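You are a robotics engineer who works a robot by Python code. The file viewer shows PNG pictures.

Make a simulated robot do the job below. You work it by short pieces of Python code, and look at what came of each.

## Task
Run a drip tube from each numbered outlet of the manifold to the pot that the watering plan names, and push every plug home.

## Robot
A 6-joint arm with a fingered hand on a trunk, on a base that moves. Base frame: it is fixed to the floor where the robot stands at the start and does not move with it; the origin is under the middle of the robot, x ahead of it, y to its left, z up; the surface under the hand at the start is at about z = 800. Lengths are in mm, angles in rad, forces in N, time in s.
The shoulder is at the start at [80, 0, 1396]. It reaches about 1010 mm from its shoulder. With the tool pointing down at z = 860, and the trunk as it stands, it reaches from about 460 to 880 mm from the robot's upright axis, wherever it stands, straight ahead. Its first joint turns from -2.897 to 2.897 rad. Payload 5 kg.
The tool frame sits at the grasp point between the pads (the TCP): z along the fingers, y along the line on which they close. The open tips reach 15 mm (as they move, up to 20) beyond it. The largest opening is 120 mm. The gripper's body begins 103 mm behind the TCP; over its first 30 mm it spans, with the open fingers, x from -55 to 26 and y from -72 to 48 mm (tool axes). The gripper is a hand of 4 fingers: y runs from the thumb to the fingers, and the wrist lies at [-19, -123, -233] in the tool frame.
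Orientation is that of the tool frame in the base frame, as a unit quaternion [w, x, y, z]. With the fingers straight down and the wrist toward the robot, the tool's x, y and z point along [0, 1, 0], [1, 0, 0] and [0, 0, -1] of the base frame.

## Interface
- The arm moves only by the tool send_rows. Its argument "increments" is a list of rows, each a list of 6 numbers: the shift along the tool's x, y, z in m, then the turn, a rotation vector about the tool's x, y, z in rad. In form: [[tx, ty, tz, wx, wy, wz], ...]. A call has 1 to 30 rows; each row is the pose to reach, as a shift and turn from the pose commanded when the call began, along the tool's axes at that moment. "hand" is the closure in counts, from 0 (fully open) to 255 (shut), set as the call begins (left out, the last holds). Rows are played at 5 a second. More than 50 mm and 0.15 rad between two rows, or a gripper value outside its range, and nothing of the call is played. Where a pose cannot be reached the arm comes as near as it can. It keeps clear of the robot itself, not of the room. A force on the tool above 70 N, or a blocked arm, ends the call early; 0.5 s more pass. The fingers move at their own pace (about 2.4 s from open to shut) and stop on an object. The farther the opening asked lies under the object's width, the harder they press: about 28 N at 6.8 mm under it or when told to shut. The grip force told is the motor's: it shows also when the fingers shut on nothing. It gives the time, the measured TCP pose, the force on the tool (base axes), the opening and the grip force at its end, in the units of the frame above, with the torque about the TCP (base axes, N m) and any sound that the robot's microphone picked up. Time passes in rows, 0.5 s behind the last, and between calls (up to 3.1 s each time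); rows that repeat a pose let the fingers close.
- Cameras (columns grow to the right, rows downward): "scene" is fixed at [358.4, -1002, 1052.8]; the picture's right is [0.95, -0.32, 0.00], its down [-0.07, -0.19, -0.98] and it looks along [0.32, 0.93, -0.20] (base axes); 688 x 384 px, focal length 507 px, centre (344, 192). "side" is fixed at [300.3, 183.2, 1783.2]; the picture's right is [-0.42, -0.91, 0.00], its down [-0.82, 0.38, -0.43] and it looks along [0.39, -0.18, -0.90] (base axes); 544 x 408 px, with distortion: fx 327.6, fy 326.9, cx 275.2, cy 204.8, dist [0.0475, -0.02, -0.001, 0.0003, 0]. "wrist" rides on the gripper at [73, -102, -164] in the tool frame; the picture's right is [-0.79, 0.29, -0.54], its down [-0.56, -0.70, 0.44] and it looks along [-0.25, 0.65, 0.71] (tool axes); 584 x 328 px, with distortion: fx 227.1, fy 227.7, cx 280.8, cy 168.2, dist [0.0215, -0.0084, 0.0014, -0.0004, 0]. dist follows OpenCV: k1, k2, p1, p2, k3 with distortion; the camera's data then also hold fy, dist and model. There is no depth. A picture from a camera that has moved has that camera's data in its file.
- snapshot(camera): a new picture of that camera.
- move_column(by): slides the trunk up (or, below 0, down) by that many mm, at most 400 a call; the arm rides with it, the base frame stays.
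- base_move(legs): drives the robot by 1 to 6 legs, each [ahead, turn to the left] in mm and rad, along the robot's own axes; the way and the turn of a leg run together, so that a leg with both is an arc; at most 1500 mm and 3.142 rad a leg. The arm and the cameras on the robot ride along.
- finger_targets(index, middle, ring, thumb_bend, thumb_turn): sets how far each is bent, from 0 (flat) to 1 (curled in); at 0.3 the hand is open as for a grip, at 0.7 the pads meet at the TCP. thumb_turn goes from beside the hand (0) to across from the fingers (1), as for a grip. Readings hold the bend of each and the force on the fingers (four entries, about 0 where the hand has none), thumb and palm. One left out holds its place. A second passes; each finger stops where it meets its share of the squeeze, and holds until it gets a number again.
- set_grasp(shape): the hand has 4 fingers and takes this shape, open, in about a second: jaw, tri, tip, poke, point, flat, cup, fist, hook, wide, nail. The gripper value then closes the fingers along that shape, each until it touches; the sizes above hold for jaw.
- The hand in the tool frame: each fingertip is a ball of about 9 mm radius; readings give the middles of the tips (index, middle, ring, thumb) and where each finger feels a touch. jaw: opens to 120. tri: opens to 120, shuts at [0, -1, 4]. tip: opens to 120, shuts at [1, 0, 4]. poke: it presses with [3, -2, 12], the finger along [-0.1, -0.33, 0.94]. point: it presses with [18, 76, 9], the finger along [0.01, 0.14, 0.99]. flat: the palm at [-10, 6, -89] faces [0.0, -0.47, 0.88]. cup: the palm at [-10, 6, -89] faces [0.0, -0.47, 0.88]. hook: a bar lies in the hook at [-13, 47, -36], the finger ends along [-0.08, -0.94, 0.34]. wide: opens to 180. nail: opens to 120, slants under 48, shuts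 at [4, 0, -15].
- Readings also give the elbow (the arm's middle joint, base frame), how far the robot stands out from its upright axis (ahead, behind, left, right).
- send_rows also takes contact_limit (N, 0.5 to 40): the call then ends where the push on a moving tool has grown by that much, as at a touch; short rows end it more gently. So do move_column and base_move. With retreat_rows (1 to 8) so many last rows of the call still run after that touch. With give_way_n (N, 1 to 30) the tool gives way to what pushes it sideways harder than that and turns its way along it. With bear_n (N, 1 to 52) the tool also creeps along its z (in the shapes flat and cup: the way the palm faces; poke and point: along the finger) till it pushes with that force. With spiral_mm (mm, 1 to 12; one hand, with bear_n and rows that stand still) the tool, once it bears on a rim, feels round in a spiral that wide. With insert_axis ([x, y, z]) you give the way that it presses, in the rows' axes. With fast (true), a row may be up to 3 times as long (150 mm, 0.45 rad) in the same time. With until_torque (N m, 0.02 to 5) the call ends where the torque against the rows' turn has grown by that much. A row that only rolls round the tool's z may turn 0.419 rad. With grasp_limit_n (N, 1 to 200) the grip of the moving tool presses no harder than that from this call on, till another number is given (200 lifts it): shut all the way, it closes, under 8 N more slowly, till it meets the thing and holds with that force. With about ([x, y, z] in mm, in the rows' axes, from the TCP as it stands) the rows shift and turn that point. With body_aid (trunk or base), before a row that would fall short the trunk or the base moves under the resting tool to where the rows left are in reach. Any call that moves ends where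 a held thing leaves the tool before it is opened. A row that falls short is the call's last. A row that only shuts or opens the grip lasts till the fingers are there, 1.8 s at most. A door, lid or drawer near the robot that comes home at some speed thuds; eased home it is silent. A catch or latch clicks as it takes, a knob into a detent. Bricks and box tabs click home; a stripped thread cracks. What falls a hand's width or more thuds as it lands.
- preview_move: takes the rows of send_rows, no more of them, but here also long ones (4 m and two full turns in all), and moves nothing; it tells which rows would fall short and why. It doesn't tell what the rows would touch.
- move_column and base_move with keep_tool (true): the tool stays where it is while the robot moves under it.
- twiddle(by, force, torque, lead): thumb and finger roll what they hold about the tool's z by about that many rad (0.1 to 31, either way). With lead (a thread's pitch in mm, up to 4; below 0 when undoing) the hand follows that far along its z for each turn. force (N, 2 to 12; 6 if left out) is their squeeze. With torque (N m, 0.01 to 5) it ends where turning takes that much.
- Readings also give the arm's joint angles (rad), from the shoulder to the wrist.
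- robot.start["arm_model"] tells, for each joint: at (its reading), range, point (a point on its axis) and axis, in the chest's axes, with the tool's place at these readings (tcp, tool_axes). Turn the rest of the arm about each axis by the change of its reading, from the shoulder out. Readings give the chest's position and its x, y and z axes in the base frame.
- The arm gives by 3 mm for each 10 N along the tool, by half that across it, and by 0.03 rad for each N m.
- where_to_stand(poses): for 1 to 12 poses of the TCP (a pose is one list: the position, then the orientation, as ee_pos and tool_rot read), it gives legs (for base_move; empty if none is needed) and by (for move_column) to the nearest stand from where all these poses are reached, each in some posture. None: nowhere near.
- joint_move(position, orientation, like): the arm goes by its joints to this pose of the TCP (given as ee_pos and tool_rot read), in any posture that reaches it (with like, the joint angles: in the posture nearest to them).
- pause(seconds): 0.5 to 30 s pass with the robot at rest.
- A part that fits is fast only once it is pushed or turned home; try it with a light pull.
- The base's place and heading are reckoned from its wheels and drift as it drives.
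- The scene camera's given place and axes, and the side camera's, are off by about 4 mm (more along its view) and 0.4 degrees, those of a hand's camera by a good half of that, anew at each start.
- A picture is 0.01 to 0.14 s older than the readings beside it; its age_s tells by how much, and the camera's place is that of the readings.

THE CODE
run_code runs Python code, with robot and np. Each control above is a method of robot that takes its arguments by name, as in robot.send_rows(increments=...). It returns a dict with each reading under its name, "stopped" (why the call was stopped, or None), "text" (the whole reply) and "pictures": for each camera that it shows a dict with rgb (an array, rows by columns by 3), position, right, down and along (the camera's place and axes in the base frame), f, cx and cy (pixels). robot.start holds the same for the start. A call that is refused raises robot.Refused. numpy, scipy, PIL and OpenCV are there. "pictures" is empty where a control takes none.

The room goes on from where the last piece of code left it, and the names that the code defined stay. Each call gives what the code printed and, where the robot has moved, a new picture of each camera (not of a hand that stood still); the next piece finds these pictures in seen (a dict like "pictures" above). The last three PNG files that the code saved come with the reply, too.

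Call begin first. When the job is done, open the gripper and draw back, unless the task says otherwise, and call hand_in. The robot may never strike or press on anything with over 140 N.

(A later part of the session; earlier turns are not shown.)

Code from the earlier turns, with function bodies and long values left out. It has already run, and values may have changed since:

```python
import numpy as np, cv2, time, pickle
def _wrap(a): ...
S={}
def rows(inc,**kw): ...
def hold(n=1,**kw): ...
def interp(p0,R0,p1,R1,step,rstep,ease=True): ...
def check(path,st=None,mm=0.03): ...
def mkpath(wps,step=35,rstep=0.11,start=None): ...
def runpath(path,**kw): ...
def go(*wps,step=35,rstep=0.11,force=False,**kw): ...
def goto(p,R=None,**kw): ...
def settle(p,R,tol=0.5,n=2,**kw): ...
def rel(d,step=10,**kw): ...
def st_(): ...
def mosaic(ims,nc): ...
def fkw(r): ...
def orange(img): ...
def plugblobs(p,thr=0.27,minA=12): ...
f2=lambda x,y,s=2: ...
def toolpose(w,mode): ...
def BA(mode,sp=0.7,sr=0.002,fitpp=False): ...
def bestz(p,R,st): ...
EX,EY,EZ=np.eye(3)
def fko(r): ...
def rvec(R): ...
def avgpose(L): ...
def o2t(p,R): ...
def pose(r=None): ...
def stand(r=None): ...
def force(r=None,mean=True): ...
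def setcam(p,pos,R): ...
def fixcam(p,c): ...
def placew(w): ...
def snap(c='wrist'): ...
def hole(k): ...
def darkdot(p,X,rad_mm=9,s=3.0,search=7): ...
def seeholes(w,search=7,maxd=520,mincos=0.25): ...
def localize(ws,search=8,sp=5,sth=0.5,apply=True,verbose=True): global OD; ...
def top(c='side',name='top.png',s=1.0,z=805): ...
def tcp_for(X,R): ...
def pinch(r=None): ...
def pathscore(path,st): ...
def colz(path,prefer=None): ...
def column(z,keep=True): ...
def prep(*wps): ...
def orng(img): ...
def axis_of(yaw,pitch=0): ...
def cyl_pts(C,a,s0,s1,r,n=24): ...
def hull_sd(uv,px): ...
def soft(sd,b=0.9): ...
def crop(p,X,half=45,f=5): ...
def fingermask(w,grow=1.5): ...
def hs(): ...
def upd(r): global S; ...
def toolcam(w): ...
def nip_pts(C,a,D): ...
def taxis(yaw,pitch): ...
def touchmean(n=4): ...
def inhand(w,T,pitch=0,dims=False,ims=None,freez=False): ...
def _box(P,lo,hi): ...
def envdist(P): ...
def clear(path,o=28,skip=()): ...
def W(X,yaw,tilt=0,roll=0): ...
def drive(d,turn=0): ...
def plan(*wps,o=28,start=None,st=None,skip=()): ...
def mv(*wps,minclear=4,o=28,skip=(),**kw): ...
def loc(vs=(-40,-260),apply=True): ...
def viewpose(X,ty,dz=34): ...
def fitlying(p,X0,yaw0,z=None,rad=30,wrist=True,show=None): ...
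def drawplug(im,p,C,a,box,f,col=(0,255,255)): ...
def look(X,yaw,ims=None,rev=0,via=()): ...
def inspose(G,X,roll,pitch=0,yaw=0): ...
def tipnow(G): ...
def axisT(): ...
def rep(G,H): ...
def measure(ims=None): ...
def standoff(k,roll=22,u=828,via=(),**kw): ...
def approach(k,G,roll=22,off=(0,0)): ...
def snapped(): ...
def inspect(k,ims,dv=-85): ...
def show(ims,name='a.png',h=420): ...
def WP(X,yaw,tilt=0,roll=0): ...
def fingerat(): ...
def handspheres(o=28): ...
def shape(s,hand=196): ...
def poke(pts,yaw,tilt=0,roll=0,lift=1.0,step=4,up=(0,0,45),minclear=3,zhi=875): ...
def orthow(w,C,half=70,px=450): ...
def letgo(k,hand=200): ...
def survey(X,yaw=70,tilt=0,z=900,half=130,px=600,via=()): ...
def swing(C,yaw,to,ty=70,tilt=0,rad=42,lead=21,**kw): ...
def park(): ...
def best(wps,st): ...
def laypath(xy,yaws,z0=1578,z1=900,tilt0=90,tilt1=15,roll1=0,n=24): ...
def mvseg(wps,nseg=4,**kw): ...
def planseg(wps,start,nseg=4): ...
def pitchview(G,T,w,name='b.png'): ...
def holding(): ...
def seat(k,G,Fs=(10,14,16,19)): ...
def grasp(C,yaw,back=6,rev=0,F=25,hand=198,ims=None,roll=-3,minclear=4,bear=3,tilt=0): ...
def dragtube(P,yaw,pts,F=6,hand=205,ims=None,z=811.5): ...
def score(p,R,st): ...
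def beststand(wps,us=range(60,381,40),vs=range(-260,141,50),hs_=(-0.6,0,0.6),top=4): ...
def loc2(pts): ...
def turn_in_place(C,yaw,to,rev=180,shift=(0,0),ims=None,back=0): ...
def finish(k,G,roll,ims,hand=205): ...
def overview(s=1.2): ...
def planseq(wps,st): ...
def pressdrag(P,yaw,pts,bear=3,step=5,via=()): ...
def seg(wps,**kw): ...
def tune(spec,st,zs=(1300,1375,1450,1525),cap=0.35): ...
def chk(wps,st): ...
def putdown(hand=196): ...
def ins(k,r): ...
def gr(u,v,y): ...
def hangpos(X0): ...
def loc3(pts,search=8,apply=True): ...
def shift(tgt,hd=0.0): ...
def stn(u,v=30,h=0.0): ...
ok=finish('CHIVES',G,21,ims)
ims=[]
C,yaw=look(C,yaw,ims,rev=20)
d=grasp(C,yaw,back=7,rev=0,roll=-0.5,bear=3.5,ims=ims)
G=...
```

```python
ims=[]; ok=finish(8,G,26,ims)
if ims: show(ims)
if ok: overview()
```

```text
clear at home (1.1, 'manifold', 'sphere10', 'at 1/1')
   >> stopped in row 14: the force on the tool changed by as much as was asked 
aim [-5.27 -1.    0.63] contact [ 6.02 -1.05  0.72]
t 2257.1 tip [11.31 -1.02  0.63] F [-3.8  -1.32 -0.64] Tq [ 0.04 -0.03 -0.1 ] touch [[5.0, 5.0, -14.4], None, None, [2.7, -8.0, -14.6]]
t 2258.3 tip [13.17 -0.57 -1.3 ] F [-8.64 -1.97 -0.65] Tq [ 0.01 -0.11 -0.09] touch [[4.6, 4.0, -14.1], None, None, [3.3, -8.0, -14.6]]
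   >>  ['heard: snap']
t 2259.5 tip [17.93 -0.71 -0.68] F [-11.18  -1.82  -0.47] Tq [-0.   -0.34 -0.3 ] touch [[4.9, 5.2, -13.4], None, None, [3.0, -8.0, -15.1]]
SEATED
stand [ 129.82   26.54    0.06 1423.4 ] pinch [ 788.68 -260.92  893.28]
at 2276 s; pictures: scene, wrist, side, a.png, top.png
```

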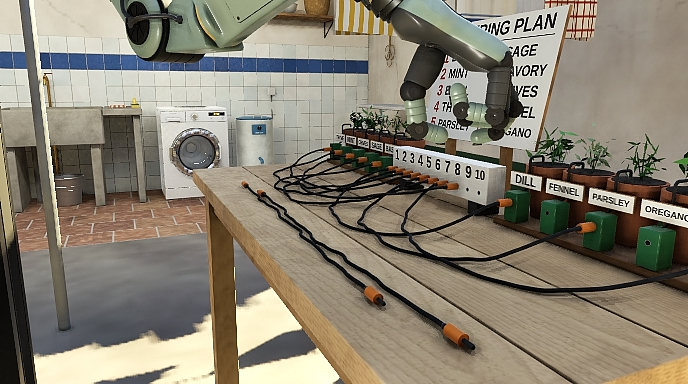

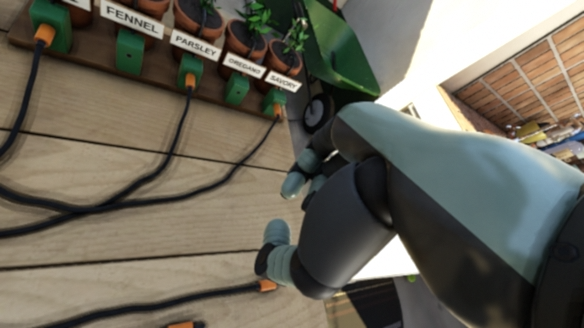

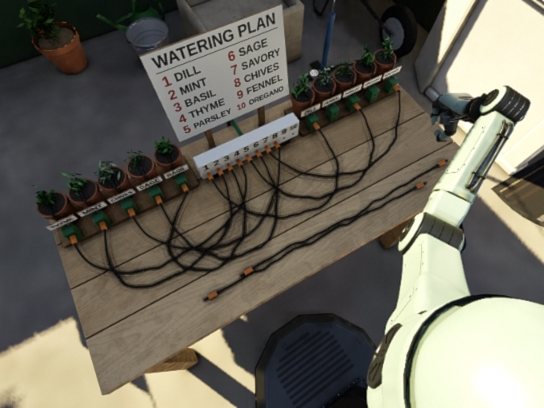

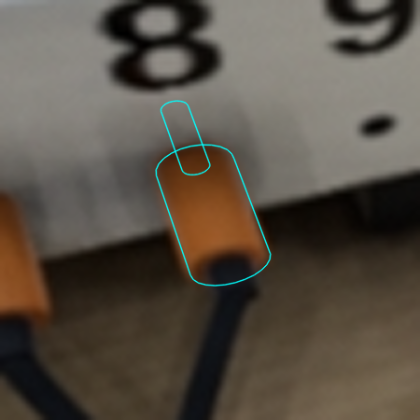

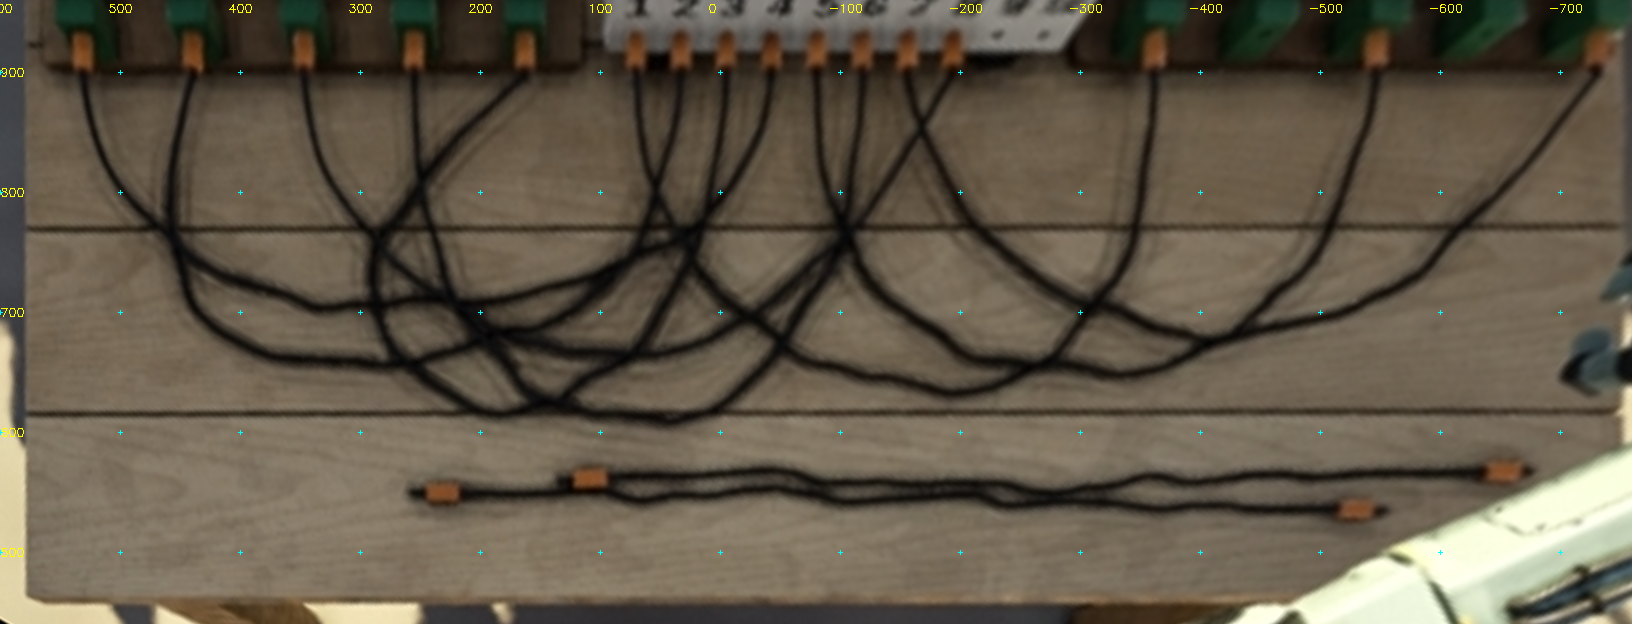

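```python
T_={'ORE':ins('OREGANO',18),'FEN':ins('FENNEL',20),'o9':ins(9,27),'o10':ins(10,27),'HR':gr(566,-652,-88),'HR14':gr(566,-652,-76),'IR':gr(535,-530,-88),'IR14':gr(535,-530,-76),'IL':gr(550,225,90),'IL14':gr(550,225,76),'HL':gr(561,102,90),'HL40':gr(563,35,90),'HL4014':gr(563,35,76)}
print('        ',' '.join('%6s'%k for k in T_))
for v in (27,-100,-150,-200):
  for u in (0,60,120,240,320):
    print('%4d %4d'%(u,v),' '.join('%6s'%best(w_,(u,v,0.0)).split('/')[1] for w_ in T_.values()))
```

```text
ORE    FEN     o9    o10     HR   HR14     IR   IR14     IL   IL14     HL   HL40 HL4014
   0   27  -1.00  -1.00  -1.00  -1.00  -1.00  -1.00  -1.00  -1.00   0.15   0.18   0.08   0.08   0.07
  60   27  -1.00  -1.00  -1.00  -1.00  -1.00  -1.00  -1.00  -0.03   0.02   0.06  -0.05  -0.05  -0.06
 120   27  -1.00  -1.00   0.19   0.13  -1.00  -1.00  -0.02   0.06  -0.09  -0.04  -0.17  -0.18  -0.19
 240   27  -1.00   0.36   0.51   0.47  -1.00   0.06   0.15   0.27  -0.27  -0.21  -0.45  -0.48  -0.49
 320   27  -0.02   0.51   0.33   0.38   0.04   0.18   0.26   0.35  -0.33  -0.28  -0.62  -0.67  -0.67
   0 -100  -1.00  -1.00  -1.00  -1.00  -1.00  -1.00  -0.11  -0.05   0.34   0.40   0.18   0.12   0.14
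  60 -100  -1.00  -1.00   0.03   0.00  -1.00  -0.07  -0.01   0.09   0.22   0.28   0.05  -0.00   0.01
 120 -100  -1.00   0.17   0.26   0.23  -0.07   0.05   0.03   0.14   0.12   0.18  -0.06  -0.14  -0.11
 240 -100   0.30   0.49   0.41   0.42   0.09   0.21   0.23   0.29  -0.00   0.05  -0.25  -0.37  -0.31
 320 -100   0.48   0.41   0.20   0.23   0.18   0.31   0.30   0.32  -0.04   0.01  -0.32  -0.49  -0.39
   0 -150  -1.00  -1.00  -1.00  -1.00  -1.00  -1.00  -0.12  -0.03   0.42   0.46   0.24   0.16   0.19
  60 -150  -1.00  -1.00   0.04   0.06  -0.13  -0.03  -0.01   0.05   0.32   0.39   0.11   0.03   0.06
 120 -150  -1.00   0.20   0.23   0.25  -0.03   0.08   0.08   0.18   0.23   0.29   0.01  -0.08  -0.04
 240 -150   0.37   0.50   0.39   0.40   0.10   0.22   0.22   0.28   0.10   0.17  -0.15  -0.27  -0.22
 320 -150   0.58   0.34   0.18   0.20   0.21   0.35   0.23   0.20   0.06   0.13  -0.21  -0.37  -0.28
   0 -200  -1.00  -1.00  -1.00  -1.00  -1.00  -0.10  -0.08   0.00   0.50   0.56   0.32   0.22   0.26
  60 -200  -1.00  -0.09   0.07   0.06  -0.07   0.00   0.01   0.11   0.42   0.47   0.20   0.09   0.14
 120 -200  -1.00   0.25   0.26   0.24  -0.01   0.09   0.07   0.19   0.34   0.42   0.09  -0.00   0.03
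 240 -200   0.47   0.47   0.38   0.39   0.14   0.27   0.15   0.21   0.22   0.30  -0.05  -0.17  -0.13
 320 -200   0.51   0.27   0.17   0.18   0.26   0.41   0.17   0.11   0.18   0.26  -0.10  -0.25  -0.17
at 2276 s; pictures: none, as the robot has not moved
```

```python
mv(W([740,-330,1060],45,0)); column(1450)
shift((140,-200),0.0)
def stn(u,v=-200,h=0.0): return (u,v,h)
ws=loc3([(790,-290,50,15),(790,-500,50,15),(780,-640,50,15)],search=10)
print(np.array(stand()))
ims=[]
C,yaw=look([550,231],90,ims,rev=-14,via=[W([720,-100,960],55),W([620,150,930],70)]); w=snap(); ims.append(orthow(w,C,110,500)); show(ims)
```

```text
turn -1.53 way 227 [0.44, 0.45, 0.26, 0.23]
[ 144.49 -201.86    0.04 1449.5 ] [ 739.46 -319.03 1058.45]
[[(9, array([-2.7, -1.8])), (10, array([-3.1, -1.8]))], [('FENNEL', array([-2.5, -1.7]))], [('OREGANO', array([-3.2, -2.2]))]]
localize [[9, 10], ['FENNEL'], ['OREGANO']] d [1.27 1.42 0.09] sd [0.65 1.87 0.14] cost 0.3
[ 144.66 -201.44    0.04 1447.8 ]
plug [547.04 229.55 807.5 ] yaw 89.8 fit 0.09
at 2322 s; pictures: scene, wrist, side, a.png
```

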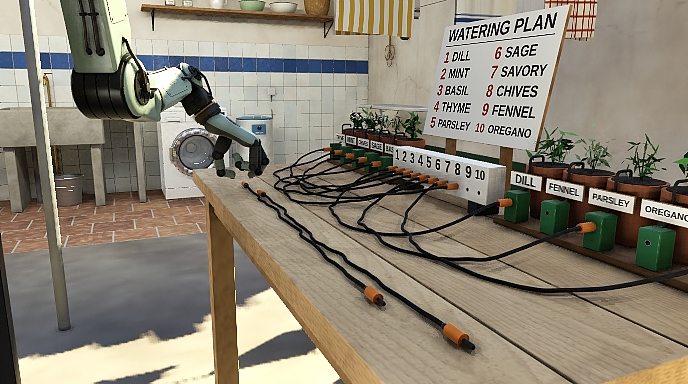

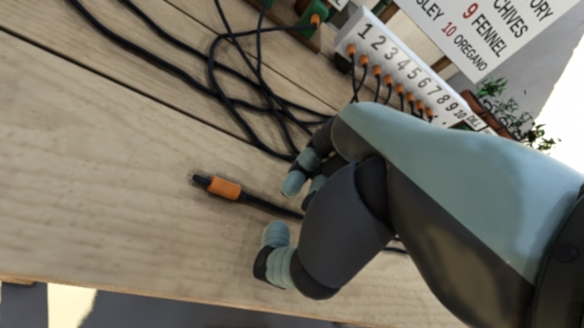

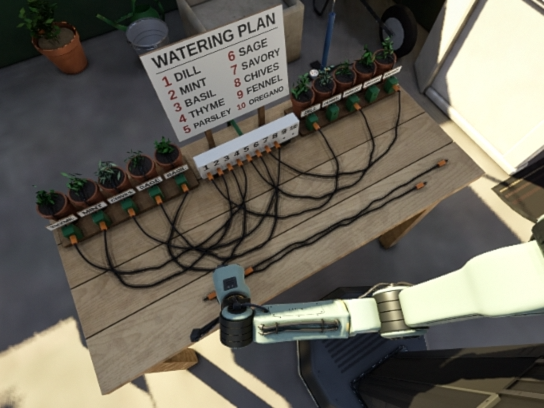

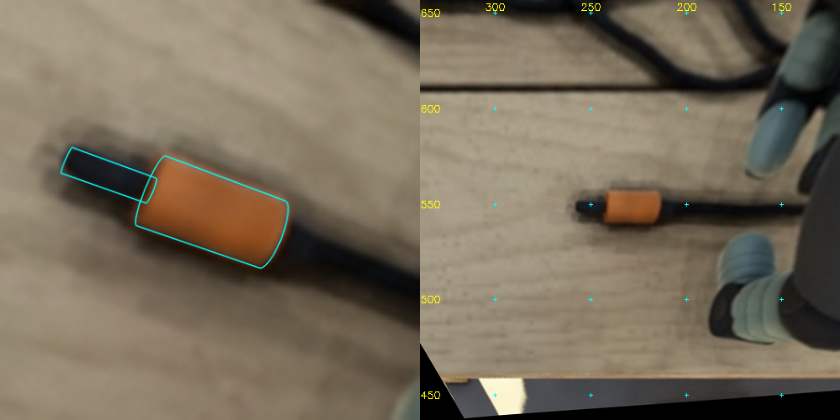

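```python
specI=[([547,223,808],88,0,0,0),([590,170,950],76,15,12,10),([680,20,1080],55,30,12,10),([780,-100,1060],25,25,12,10),([812,-190,940],8,10,12,10,12),([828,-213,853],0,0,0,0,27)]
P=tune(specI,stand(),zs=(1375,1450)); print(chk(P,stand()),clear(mkpath(P[1:],start=P[0]),o=14))
ims=[]
d=grasp(C,yaw,back=6.5,rev=0,roll=-0.5,bear=3.5,ims=ims); print('depth',d)
if d<-13.8:
    seg(P[1:5],step=22); standoff(9,27); G=measure(ims)
    print([(r,clear([inspose(G,hole(9)+[16.5,0,0],r)],o=10)[:3]) for r in (24,27,30)])
show(ims)
```

```text
(88,0,1450:0.28) (76,5,1450:0.27) (67,20,1450:0.24) (37,25,1450:0.32) (20,10,1450:0.32) (0,0,1450:0.37)
1425/0.26 | 1450/0.21 | 1450/0.24 | 1450/0.32 | 1500/0.43 (36.8, 'plug8', 'sphere1', 'at 26/26')
   >> stopped in row 11: the force on the tool changed by as much as was asked 
down at [545.44 222.3  808.51] off [-1.58 -0.75  1.01] touch [[8.8, 16.5, -5.5], None, None, None]
shut 808.4 [[5.9, 5.9, -11.2], None, None, [2.8, -9.2, -15.3]]
held: touch [  4.97   5.13 -13.77   3.13  -7.83 -15.63] open 5.9 grip 25.1 tips [4.7, 10.8, -14.8] [2.7, -14.8, -16.6]
depth -14.700000000000001
t 2335.7 [590.28 170.49 952.55] F [-0.02 -0.2  -0.3 ] depth -14.9 col 1447.7999999999995
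t 2338.1 [ 680.85   20.05 1080.05] F [-0.57  0.35 -0.6 ] depth -14.4 col 1447.7999999999995
t 2340.4 [ 776.62 -100.96 1058.46] F [0.32 0.17 0.4 ] depth -13.6 col 1447.7999999999995
t 2342.4 [ 815.79 -190.91  937.88] F [0.71 1.24 0.6 ] depth -13.8 col 1447.7999999999995
touch [  4.16  -1.44 -14.15] fit [ 6.86 -1.29 -1.65] tip [ 40.01  -2.32 -12.95] rms 0.87
[(24, (4.0, 'manifold', 'sphere10')), (27, (4.4, 'manifold', 'sphere9')), (30, (4.7, 'manifold', 'sphere9'))]
at 2346 s; pictures: scene, wrist, side, a.png
```

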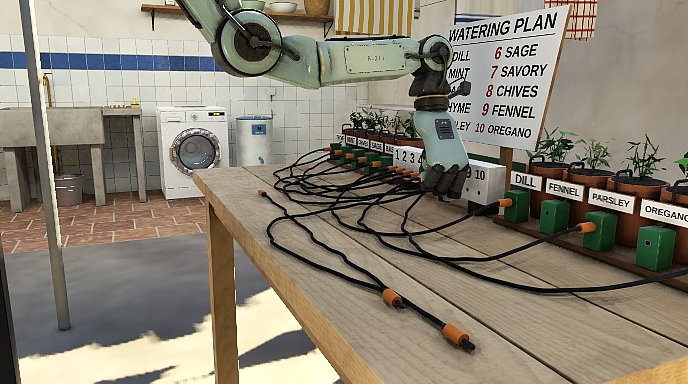

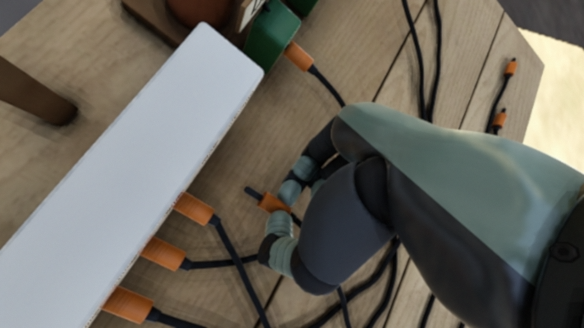

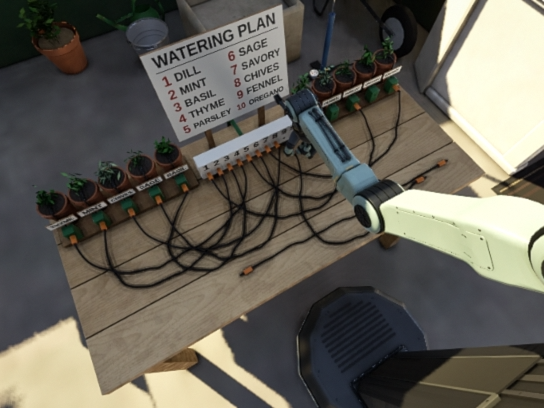

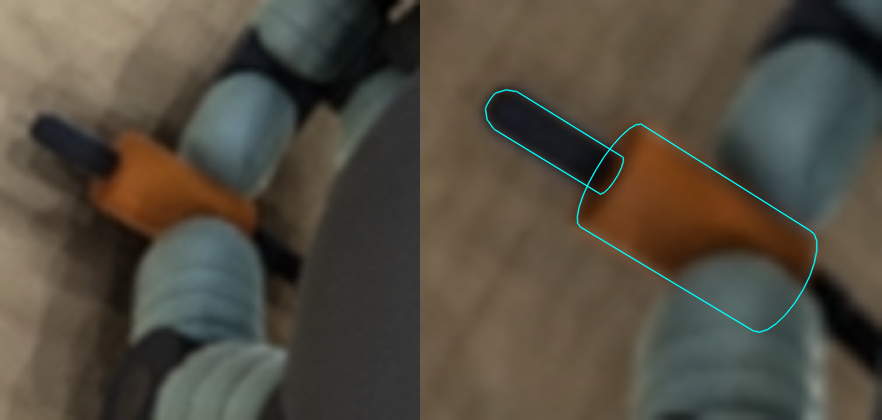

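```python
ims=[]; ok=finish(9,G,27,ims)
if ims: show(ims)
if ok:
    mv(W([740,-450,1000],50)); mv(W([640,-720,1020],40)); hold(1); top(s=1.2)
```

```text
clear at home (4.6, 'manifold', 'sphere9', 'at 1/1')
   >> stopped in row 13: the force on the tool changed by as much as was asked 
aim [-7.34 -1.29 -0.13] contact [5.   0.08 0.59]
t 2354.8 tip [11.29 -0.27 -0.68] F [-4.81 -0.56 -0.63] Tq [ 0.04 -0.08 -0.07] touch [[3.7, 4.6, -13.8], None, None, [4.5, -7.5, -15.4]]
t 2356.0 tip [13.2  -0.8  -1.51] F [-9.96 -1.29  0.28] Tq [ 0.06 -0.14 -0.12] touch [[4.5, 4.9, -12.9], None, None, [3.0, -7.2, -14.2]]
   >>  ['heard: snap']
t 2357.2 tip [17.1  -1.49 -1.05] F [-11.12  -1.11   0.56] Tq [ 0.01 -0.19 -0.13] touch [[4.0, 3.3, -12.8], None, None, [2.6, -7.9, -15.2]]
SEATED
at 2370 s; pictures: scene, wrist, side, a.png, top.png
```

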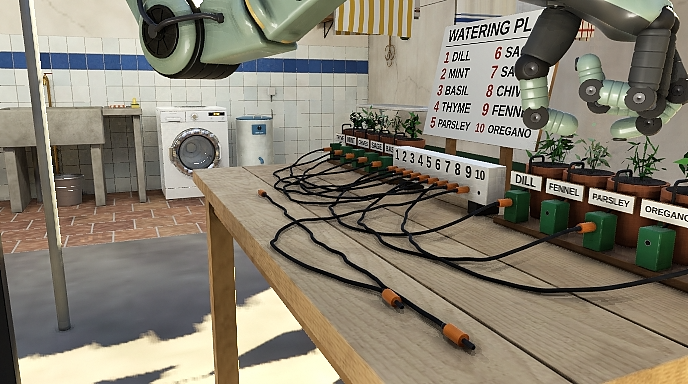

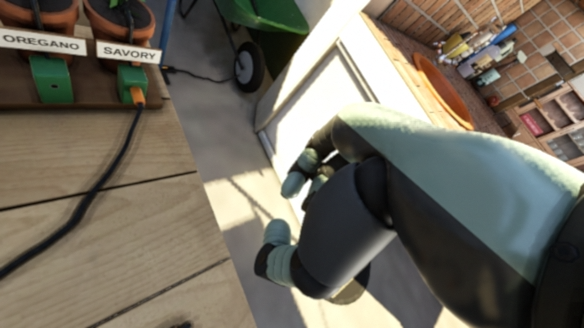

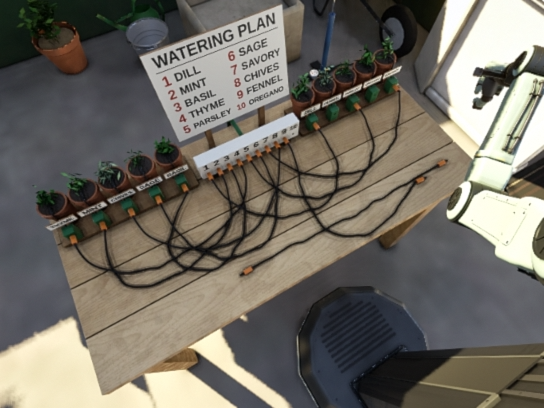

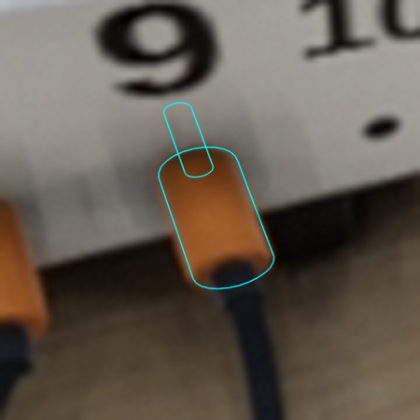

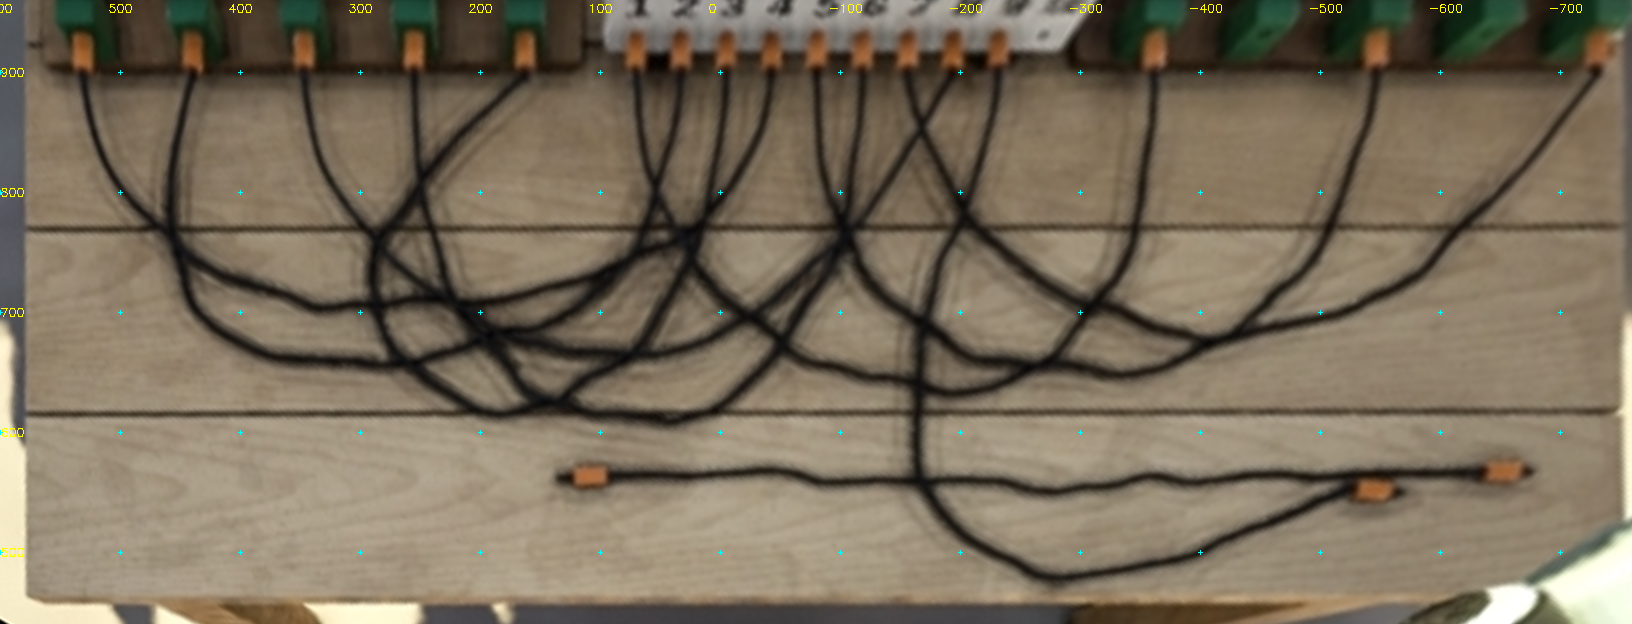

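```python
mv(W([720,-640,980],35)); column(1400); drive(160)
ws=loc3([(790,-500,40,10),(780,-660,45,10)])
print(np.array(stand()))
specH=[([566,-646,808],-84,0,0,0),([620,-670,880],-65,5,12,5),([720,-660,910],-35,10,12,5),([790,-620,885],-10,5,12,5,8),([828,-601,853],0,0,0,0,18)]
P=tune(specH,stand(),zs=(1250,1325,1400)); print(chk(P,stand()),clear(mkpath(P[1:],start=P[0]),o=14))
ims=[]
C,yaw=look([567,-652],-90,ims,rev=30,via=[W([650,-640,920],-10)]); w=snap(); ims.append(orthow(w,C,110,500)); show(ims)
```

```text
stand [ 302.61 -194.73    0.04 1401.7 ] pinch [ 718.68 -640.05  980.26]
[[('FENNEL', array([-0. ,  0.1])), ('OREGANO', array([-0.3,  0.3]))], [('OREGANO', array([0.2, 1.4]))]]
localize [['FENNEL', 'OREGANO'], ['OREGANO']] d [-0.05  0.64 -0.06] sd [0.99 1.58 0.15] cost 1.1
[ 302.63 -195.51    0.04 1400.6 ]
(-84,0,1400:0.05) (-53,10,1400:0.27) (-35,10,1400:0.33) (-10,5,1400:0.41) (0,0,1400:0.41)
1525/0.32 | 1550/0.33 | 1425/0.39 | 1550/0.43 (35.1, 'plugSAVORY', 'sphere8', 'at 17/17')
plug [ 565.8  -645.29  807.5 ] yaw -89.9 fit 0.09
at 2387 s; pictures: scene, wrist, side, a.png
```

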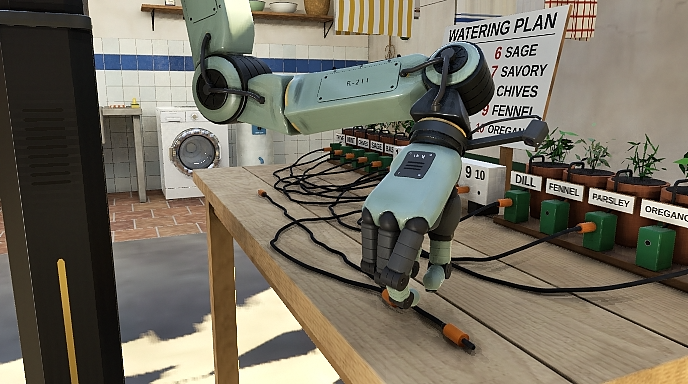

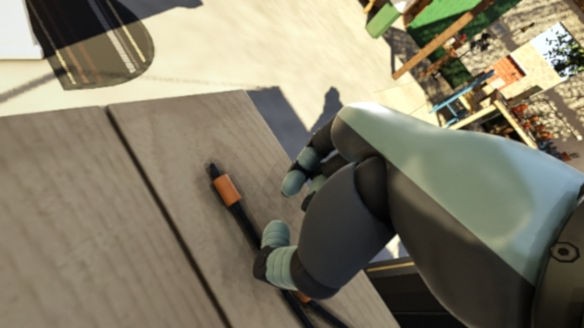

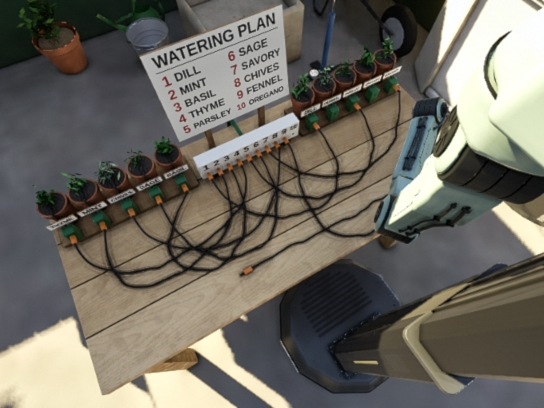

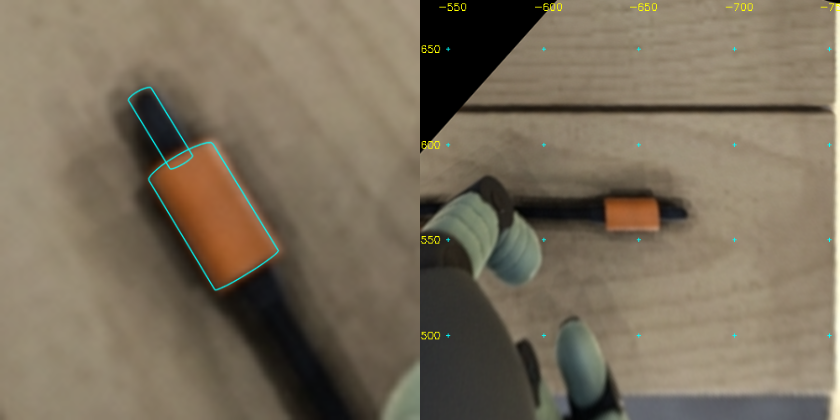

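```python
column(1525)
ims=[]
d=grasp(C,yaw,back=5,rev=5,roll=-0.5,bear=3.5,ims=ims); print('depth',d)
if d<-13.8:
    seg([W([620,-665,880],-62,5),W([730,-650,915],-35,10),W([810,-612,895],-8,5,8)],step=18); standoff('OREGANO',18,u=840); G=measure(ims)
    print([(r,clear([inspose(G,hole('OREGANO')+[16.5,0,0],r)],o=10)[:3]) for r in (15,18,22)])
show(ims)
```

```text
>> stopped in row 10: the force on the tool changed by as much as was asked 
down at [ 566.67 -640.37  809.65] off [ 0.88 -0.08  2.15] touch [[8.3, 18.5, -5.7], None, None, None]
shut 808.6 [[7.2, 7.5, -11.3], None, None, [2.9, -8.6, -14.7]]
held: touch [  4.87   5.03 -14.67   3.23  -8.07 -15.23] open 5.3 grip 24.7 tips [7.0, 10.5, -15.2] [1.6, -13.8, -16.9]
depth -14.95
t 2401.8 [ 619.08 -664.83  878.22] F [ 0.02  0.2  -0.6 ] depth -14.2 col 1525.9999999999993
t 2403.8 [ 729.72 -651.53  916.15] F [ 0.05 -0.51  0.5 ] depth -14.5 col 1525.9999999999993
t 2405.6 [ 811.55 -610.31  895.48] F [ 0.66 -0.46  0.8 ] depth -14.8 col 1525.9999999999993
touch [  4.44  -1.46 -14.01] fit [ 3.95 -0.96  1.86] tip [ 37.37   0.11 -12.81] rms 0.73
[(15, (5.7, 'blockSAVORY', 'sphere8')), (18, (5.1, 'blockSAVORY', 'sphere8')), (22, (2.9, 'blockSAVORY', 'sphere9'))]
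at 2410 s; pictures: scene, wrist, side, a.png
```

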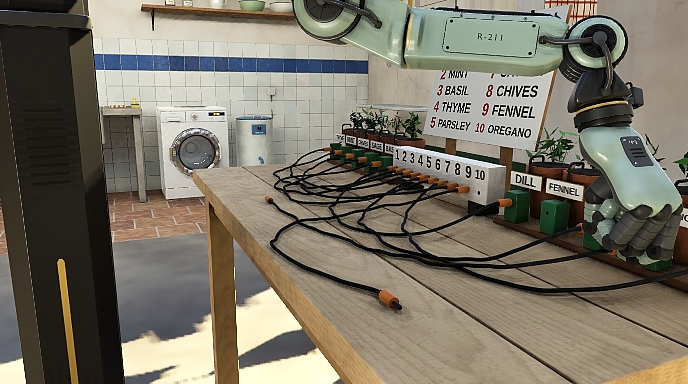

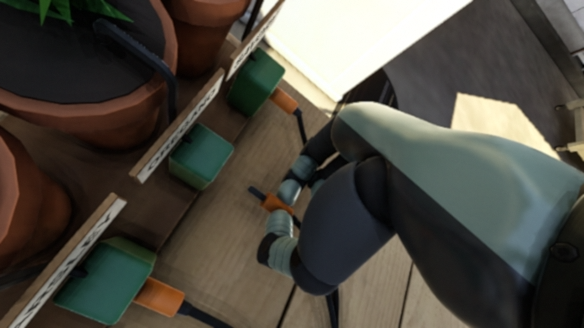

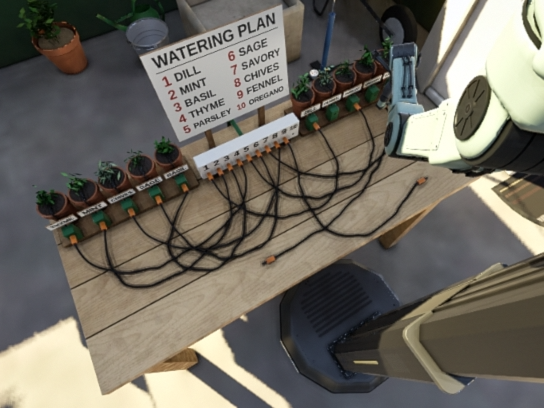

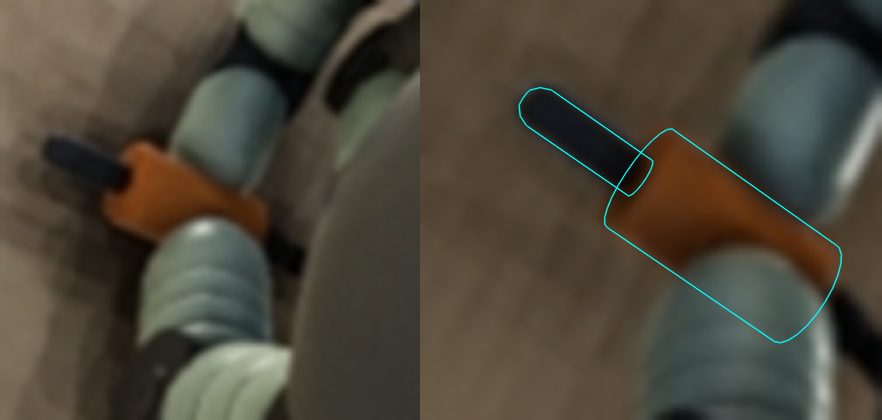

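```python
ims=[]; ok=finish('OREGANO',G,18,ims)
if ims: show(ims)
if ok:
    print(best(gr(551,-536,-90),stand()),best(gr(551,-536,-80),stand()))
    C,yaw=look([551,-540],-95,ims,rev=35,via=[W([680,-600,930],0)]); w=snap(); ims.append(orthow(w,C,110,500)); show(ims)
```

```text
clear at home (4.6, 'blockSAVORY', 'sphere8', 'at 1/1')
   >> stopped in row 10: the force on the tool changed by as much as was asked 
aim [-4.56 -0.94  0.68] contact [ 1.06 -0.34 -1.17]
t 2417.1 tip [ 1.17 -0.88 -1.02] F [-3.34 -0.32 -0.38] Tq [-0.03 -0.07 -0.01] touch [[4.2, 3.7, -11.6], None, None, [3.0, -8.1, -12.5]]
   >> stopped in row 5: it sank and bears again, or is held from two sides ['the tool went since the first touch: [11.0, -1.3, 1.8]']
t 2423.7 tip [11.7  -1.56  1.76] F [-4.41  0.04  0.24] Tq [-0.03 -0.11  0.06] touch [[2.4, 5.0, -10.3], None, None, [2.6, -8.8, -11.2]]
t 2425.1 tip [12.4  -2.31  1.65] F [-8.38  0.91  1.33] Tq [ 0.01 -0.14 -0.11] touch [[6.1, 3.6, -10.7], None, None, [2.1, -8.7, -10.6]]
t 2426.3 tip [12.92 -2.98  1.22] F [-12.43  -0.15   3.04] Tq [-0.01 -0.15 -0.15] touch [[6.5, 3.6, -11.1], None, None, [1.9, -8.1, -10.9]]
t 2427.6 tip [13.25 -3.14  1.32] F [-15.25  -0.13   3.32] Tq [ 0.02 -0.18 -0.12] touch [[5.6, 4.7, -10.0], None, None, [1.6, -8.5, -10.6]]
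t 2428.8 tip [15.76 -3.46  1.67] F [-16.85  -0.22   3.46] Tq [-0.02 -0.21 -0.15] touch [[4.4, 4.1, -9.5], None, None, [-1.2, -8.9, -9.8]]
NOT seated
at 2429 s; pictures: scene, wrist, side
```

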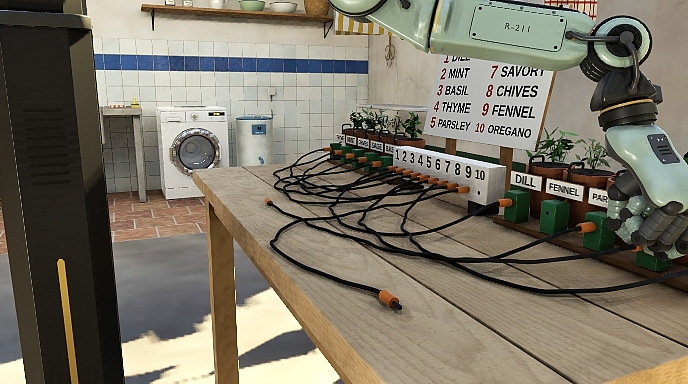

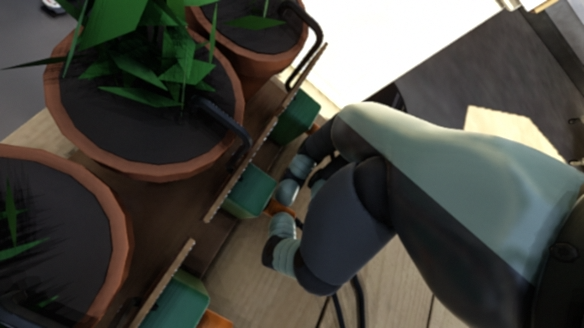

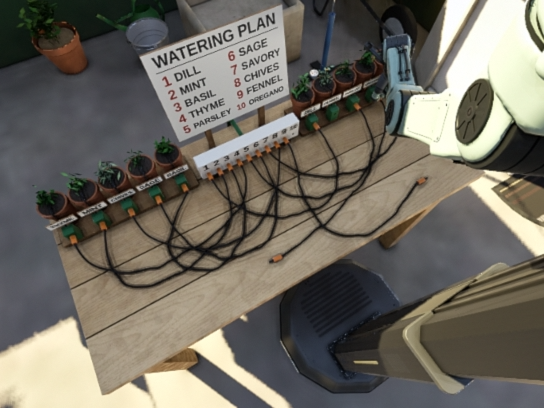

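```python
hold(4,bear_n=3,insert_axis=axisT()); rep(G,hole('OREGANO')); print(S['extra'],S['opening'])
w=snap(); s=snap('scene'); H=hole('OREGANO')
a,box=crop(w,H-[10,0,0],40,6); drawplug(a,w,H-[12.5,0,0],EX,box,6)
b,box=crop(s,H-[10,0,0],35,7); drawplug(b,s,H-[12.5,0,0],EX,box,7)
show([a,b],h=520)
```

```text
t 2429.8 tip [15.23 -2.67  2.14] F [-7.34  0.11  1.63] Tq [ 0.01 -0.07 -0.1 ] touch [[6.3, 4.1, -10.0], None, None, [0.2, -8.0, -10.7]]
[] 4.2
at 2430 s; pictures: scene, wrist, side, a.png
```

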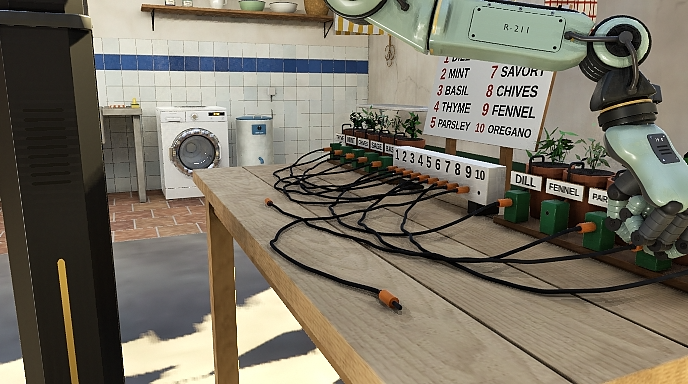

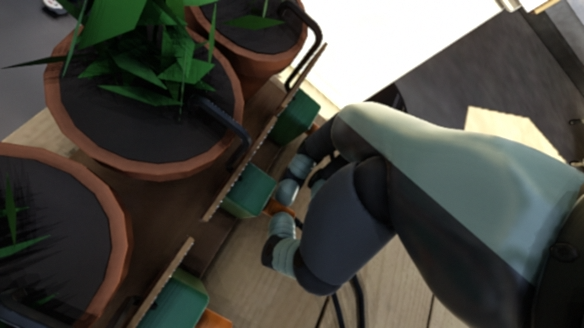

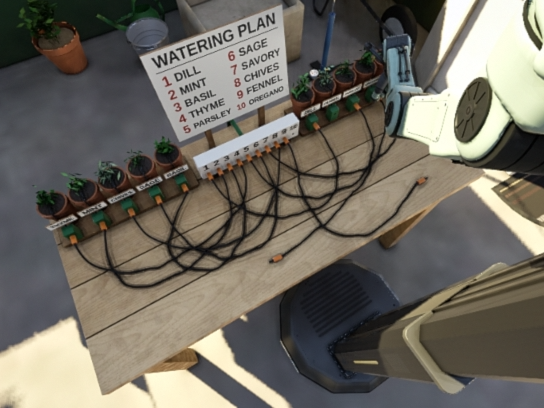

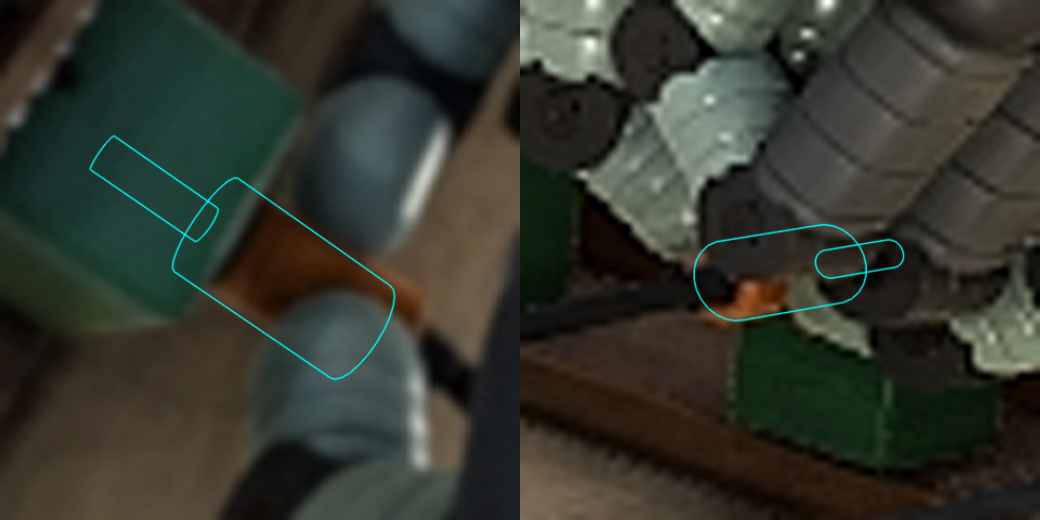

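```python
hold(4,bear_n=1.5,insert_axis=axisT()); rep(G,H); print(S['fingertips'][0],S['fingertips'][3])
hold(2,hand=255,grasp_limit_n=6); hold(4,hand=212); rep(G,H); print(S['opening'])
w=snap(); a,box=crop(w,H-[10,0,0],40,6); drawplug(a,w,H-[17.5,0,0],EX,box,6)
s=snap('scene'); b,box=crop(s,H-[10,0,0],35,7); drawplug(b,s,H-[17.5,0,0],EX,box,7)
show([a,b],h=520)
```

```text
t 2430.8 tip [14.93 -2.66  2.6 ] F [-1.41 -0.97  0.64] Tq [-0.01 -0.03 -0.13] touch [[7.1, 3.9, -10.6], None, None, [-0.1, -7.2, -10.2]]
[7.6, 10.4, -14.0] [2.1, -14.9, -16.0]
t 2433.5 tip [15.12 -1.56  1.32] F [-0.49  0.04  0.4 ] Tq [0.01 0.01 0.  ] touch None
21.2
at 2434 s; pictures: scene, wrist, side, a.png
```

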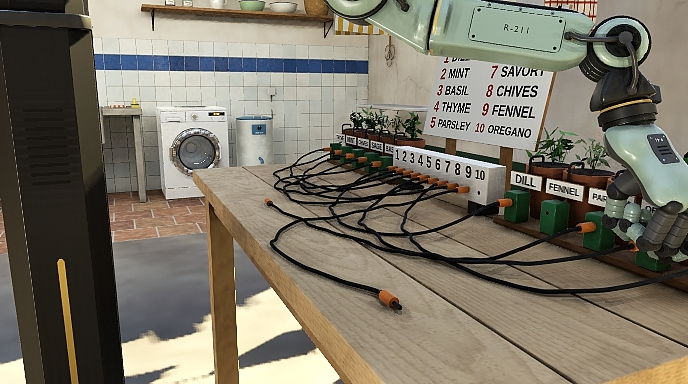

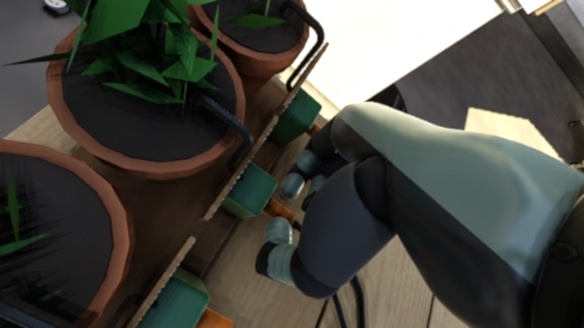

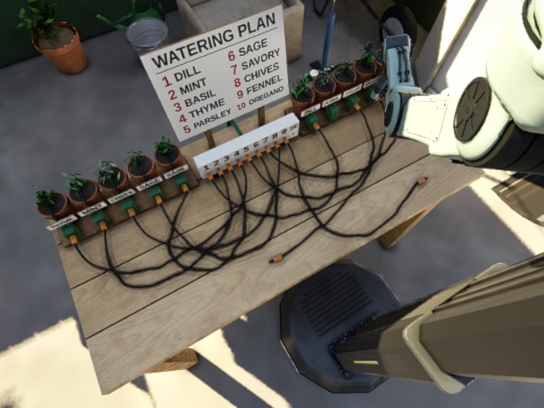

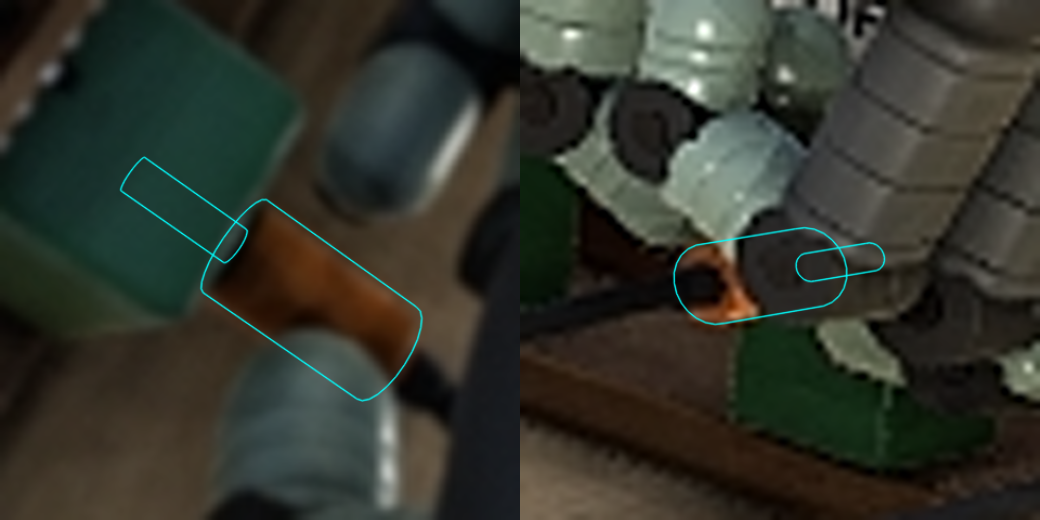

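```python
e=np.array([10,-0.6,-1.6])-(tipnow(G)-H); rel(e,step=2); hold(2); rep(G,H)
hold(7,hand=255,grasp_limit_n=5); rep(G,H)
hold(3,hand=255,grasp_limit_n=12); hold(3,hand=255,grasp_limit_n=25); rep(G,H)
T=touchmean(3); d=T.mean(0)[2]; print('depth',d,S['opening'])
ims=[]
if d<-13:
    ok=seat('OREGANO',G); print('SEATED' if ok else 'NOT seated')
    if ok:
        letgo('OREGANO',hand=205); inspect('OREGANO',ims); show(ims)
```

```text
t 2435.0 tip [ 9.95 -1.53 -2.21] F [-0.01 -0.17  0.19] Tq [-0.01  0.01  0.01] touch None
t 2437.4 tip [ 9.71 -1.51 -2.16] F [-0.22 -0.15  0.06] Tq [0.01 0.01 0.  ] touch [[5.9, 4.0, -13.5], None, None, [2.1, -9.4, -15.1]]
t 2438.9 tip [ 9.86 -2.   -2.02] F [-0.99 -0.9   0.19] Tq [ 0.02  0.01 -0.05] touch [[5.9, 3.7, -13.5], None, None, [3.0, -9.3, -15.0]]
depth -14.516666666666666 4.2
t 2441.0 tip [10.64 -2.42 -2.77] F [-7.02 -0.75  0.7 ] Tq [ 0.02 -0.1  -0.11] touch [[5.5, 3.4, -13.7], None, None, [1.0, -9.5, -14.9]]
t 2442.2 tip [11.15 -2.03 -1.95] F [-12.45  -1.58   1.39] Tq [-0.02 -0.17 -0.1 ] touch [[6.3, 4.0, -14.4], None, None, [1.5, -9.1, -15.2]]
t 2443.5 tip [11.77 -2.25 -1.68] F [-15.22  -1.16   2.78] Tq [ 0.01 -0.22 -0.14] touch [[5.8, 4.6, -13.9], None, None, [2.1, -9.7, -15.1]]
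   >>  ['heard: snap']
t 2444.7 tip [15.07 -1.02 -1.88] F [-14.77  -0.79   2.94] Tq [ 0.02 -0.18 -0.16] touch [[5.9, 4.3, -14.1], None, None, [2.1, -8.6, -16.2]]
SEATED
at 2453 s; pictures: scene, wrist, side, a.png
```

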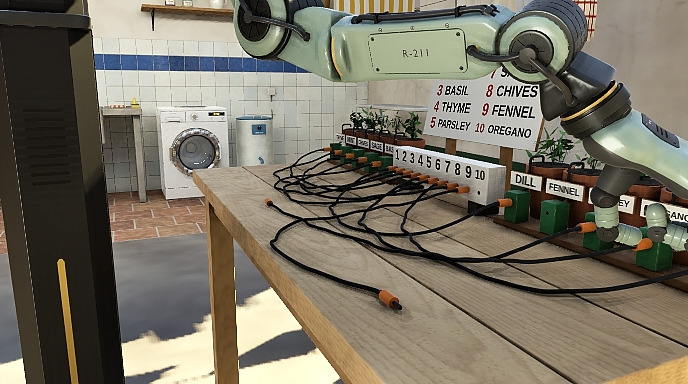

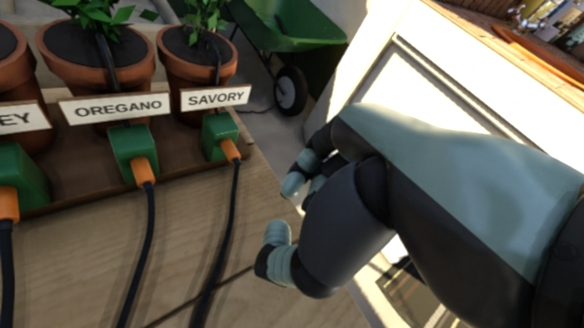

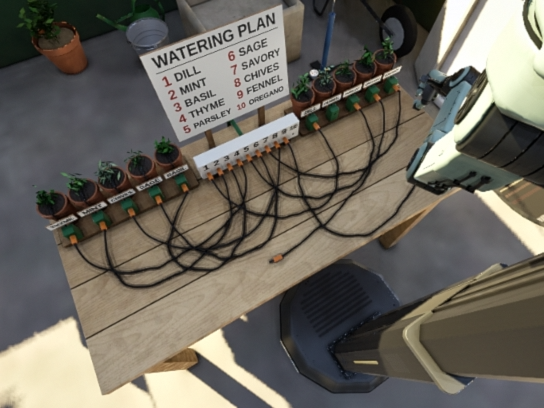

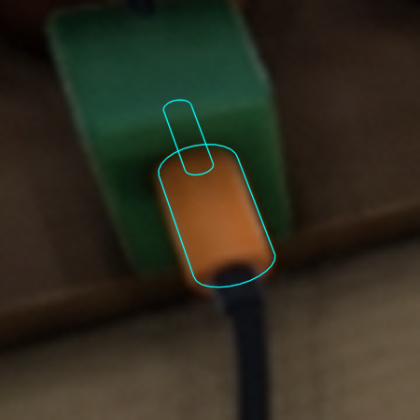

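```python
for u in (260,300): print(u,[ (y,best(gr(551,-536,y),(u,-196,0.04))) for y in (-95,-85,-75)],best(ins('FENNEL',18),(u,-196,0.04)))
ws=loc3([(790,-490,40,10)])
ims=[]
C,yaw=look([551,-540],-95,ims,rev=40,via=[W([680,-580,930],0)]); w=snap(); ims.append(orthow(w,C,110,500)); show(ims)
```

```text
260 [(-95, '1550/0.14'), (-85, '1550/0.18'), (-75, '1550/0.24')] 1550/0.43
300 [(-95, '1550/0.13'), (-85, '1550/0.19'), (-75, '1550/0.19')] 1550/0.32
[[('FENNEL', array([-0.2,  0.2]))]]
localize [['FENNEL']] d [-0.14  0.12  0.01] sd [1.48 3.5  0.33] cost 0.0
Traceback (most recent call last):
  File "code183", line 4, in <module>
    C,yaw=look([551,-540],-95,ims,rev=40,via=[W([680,-580,930],0)]); w=snap(); ims.append(orthow(w,C,110,500)); show(ims)
          ~~~~^^^^^^^^^^^^^^^^^^^^^^^^^^^^^^^^^^^^^^^^^^^^^^^^^^^^^
RuntimeError: no trunk height: z 1400 score -0.04
at 2458 s; pictures: scene, wrist, side
```

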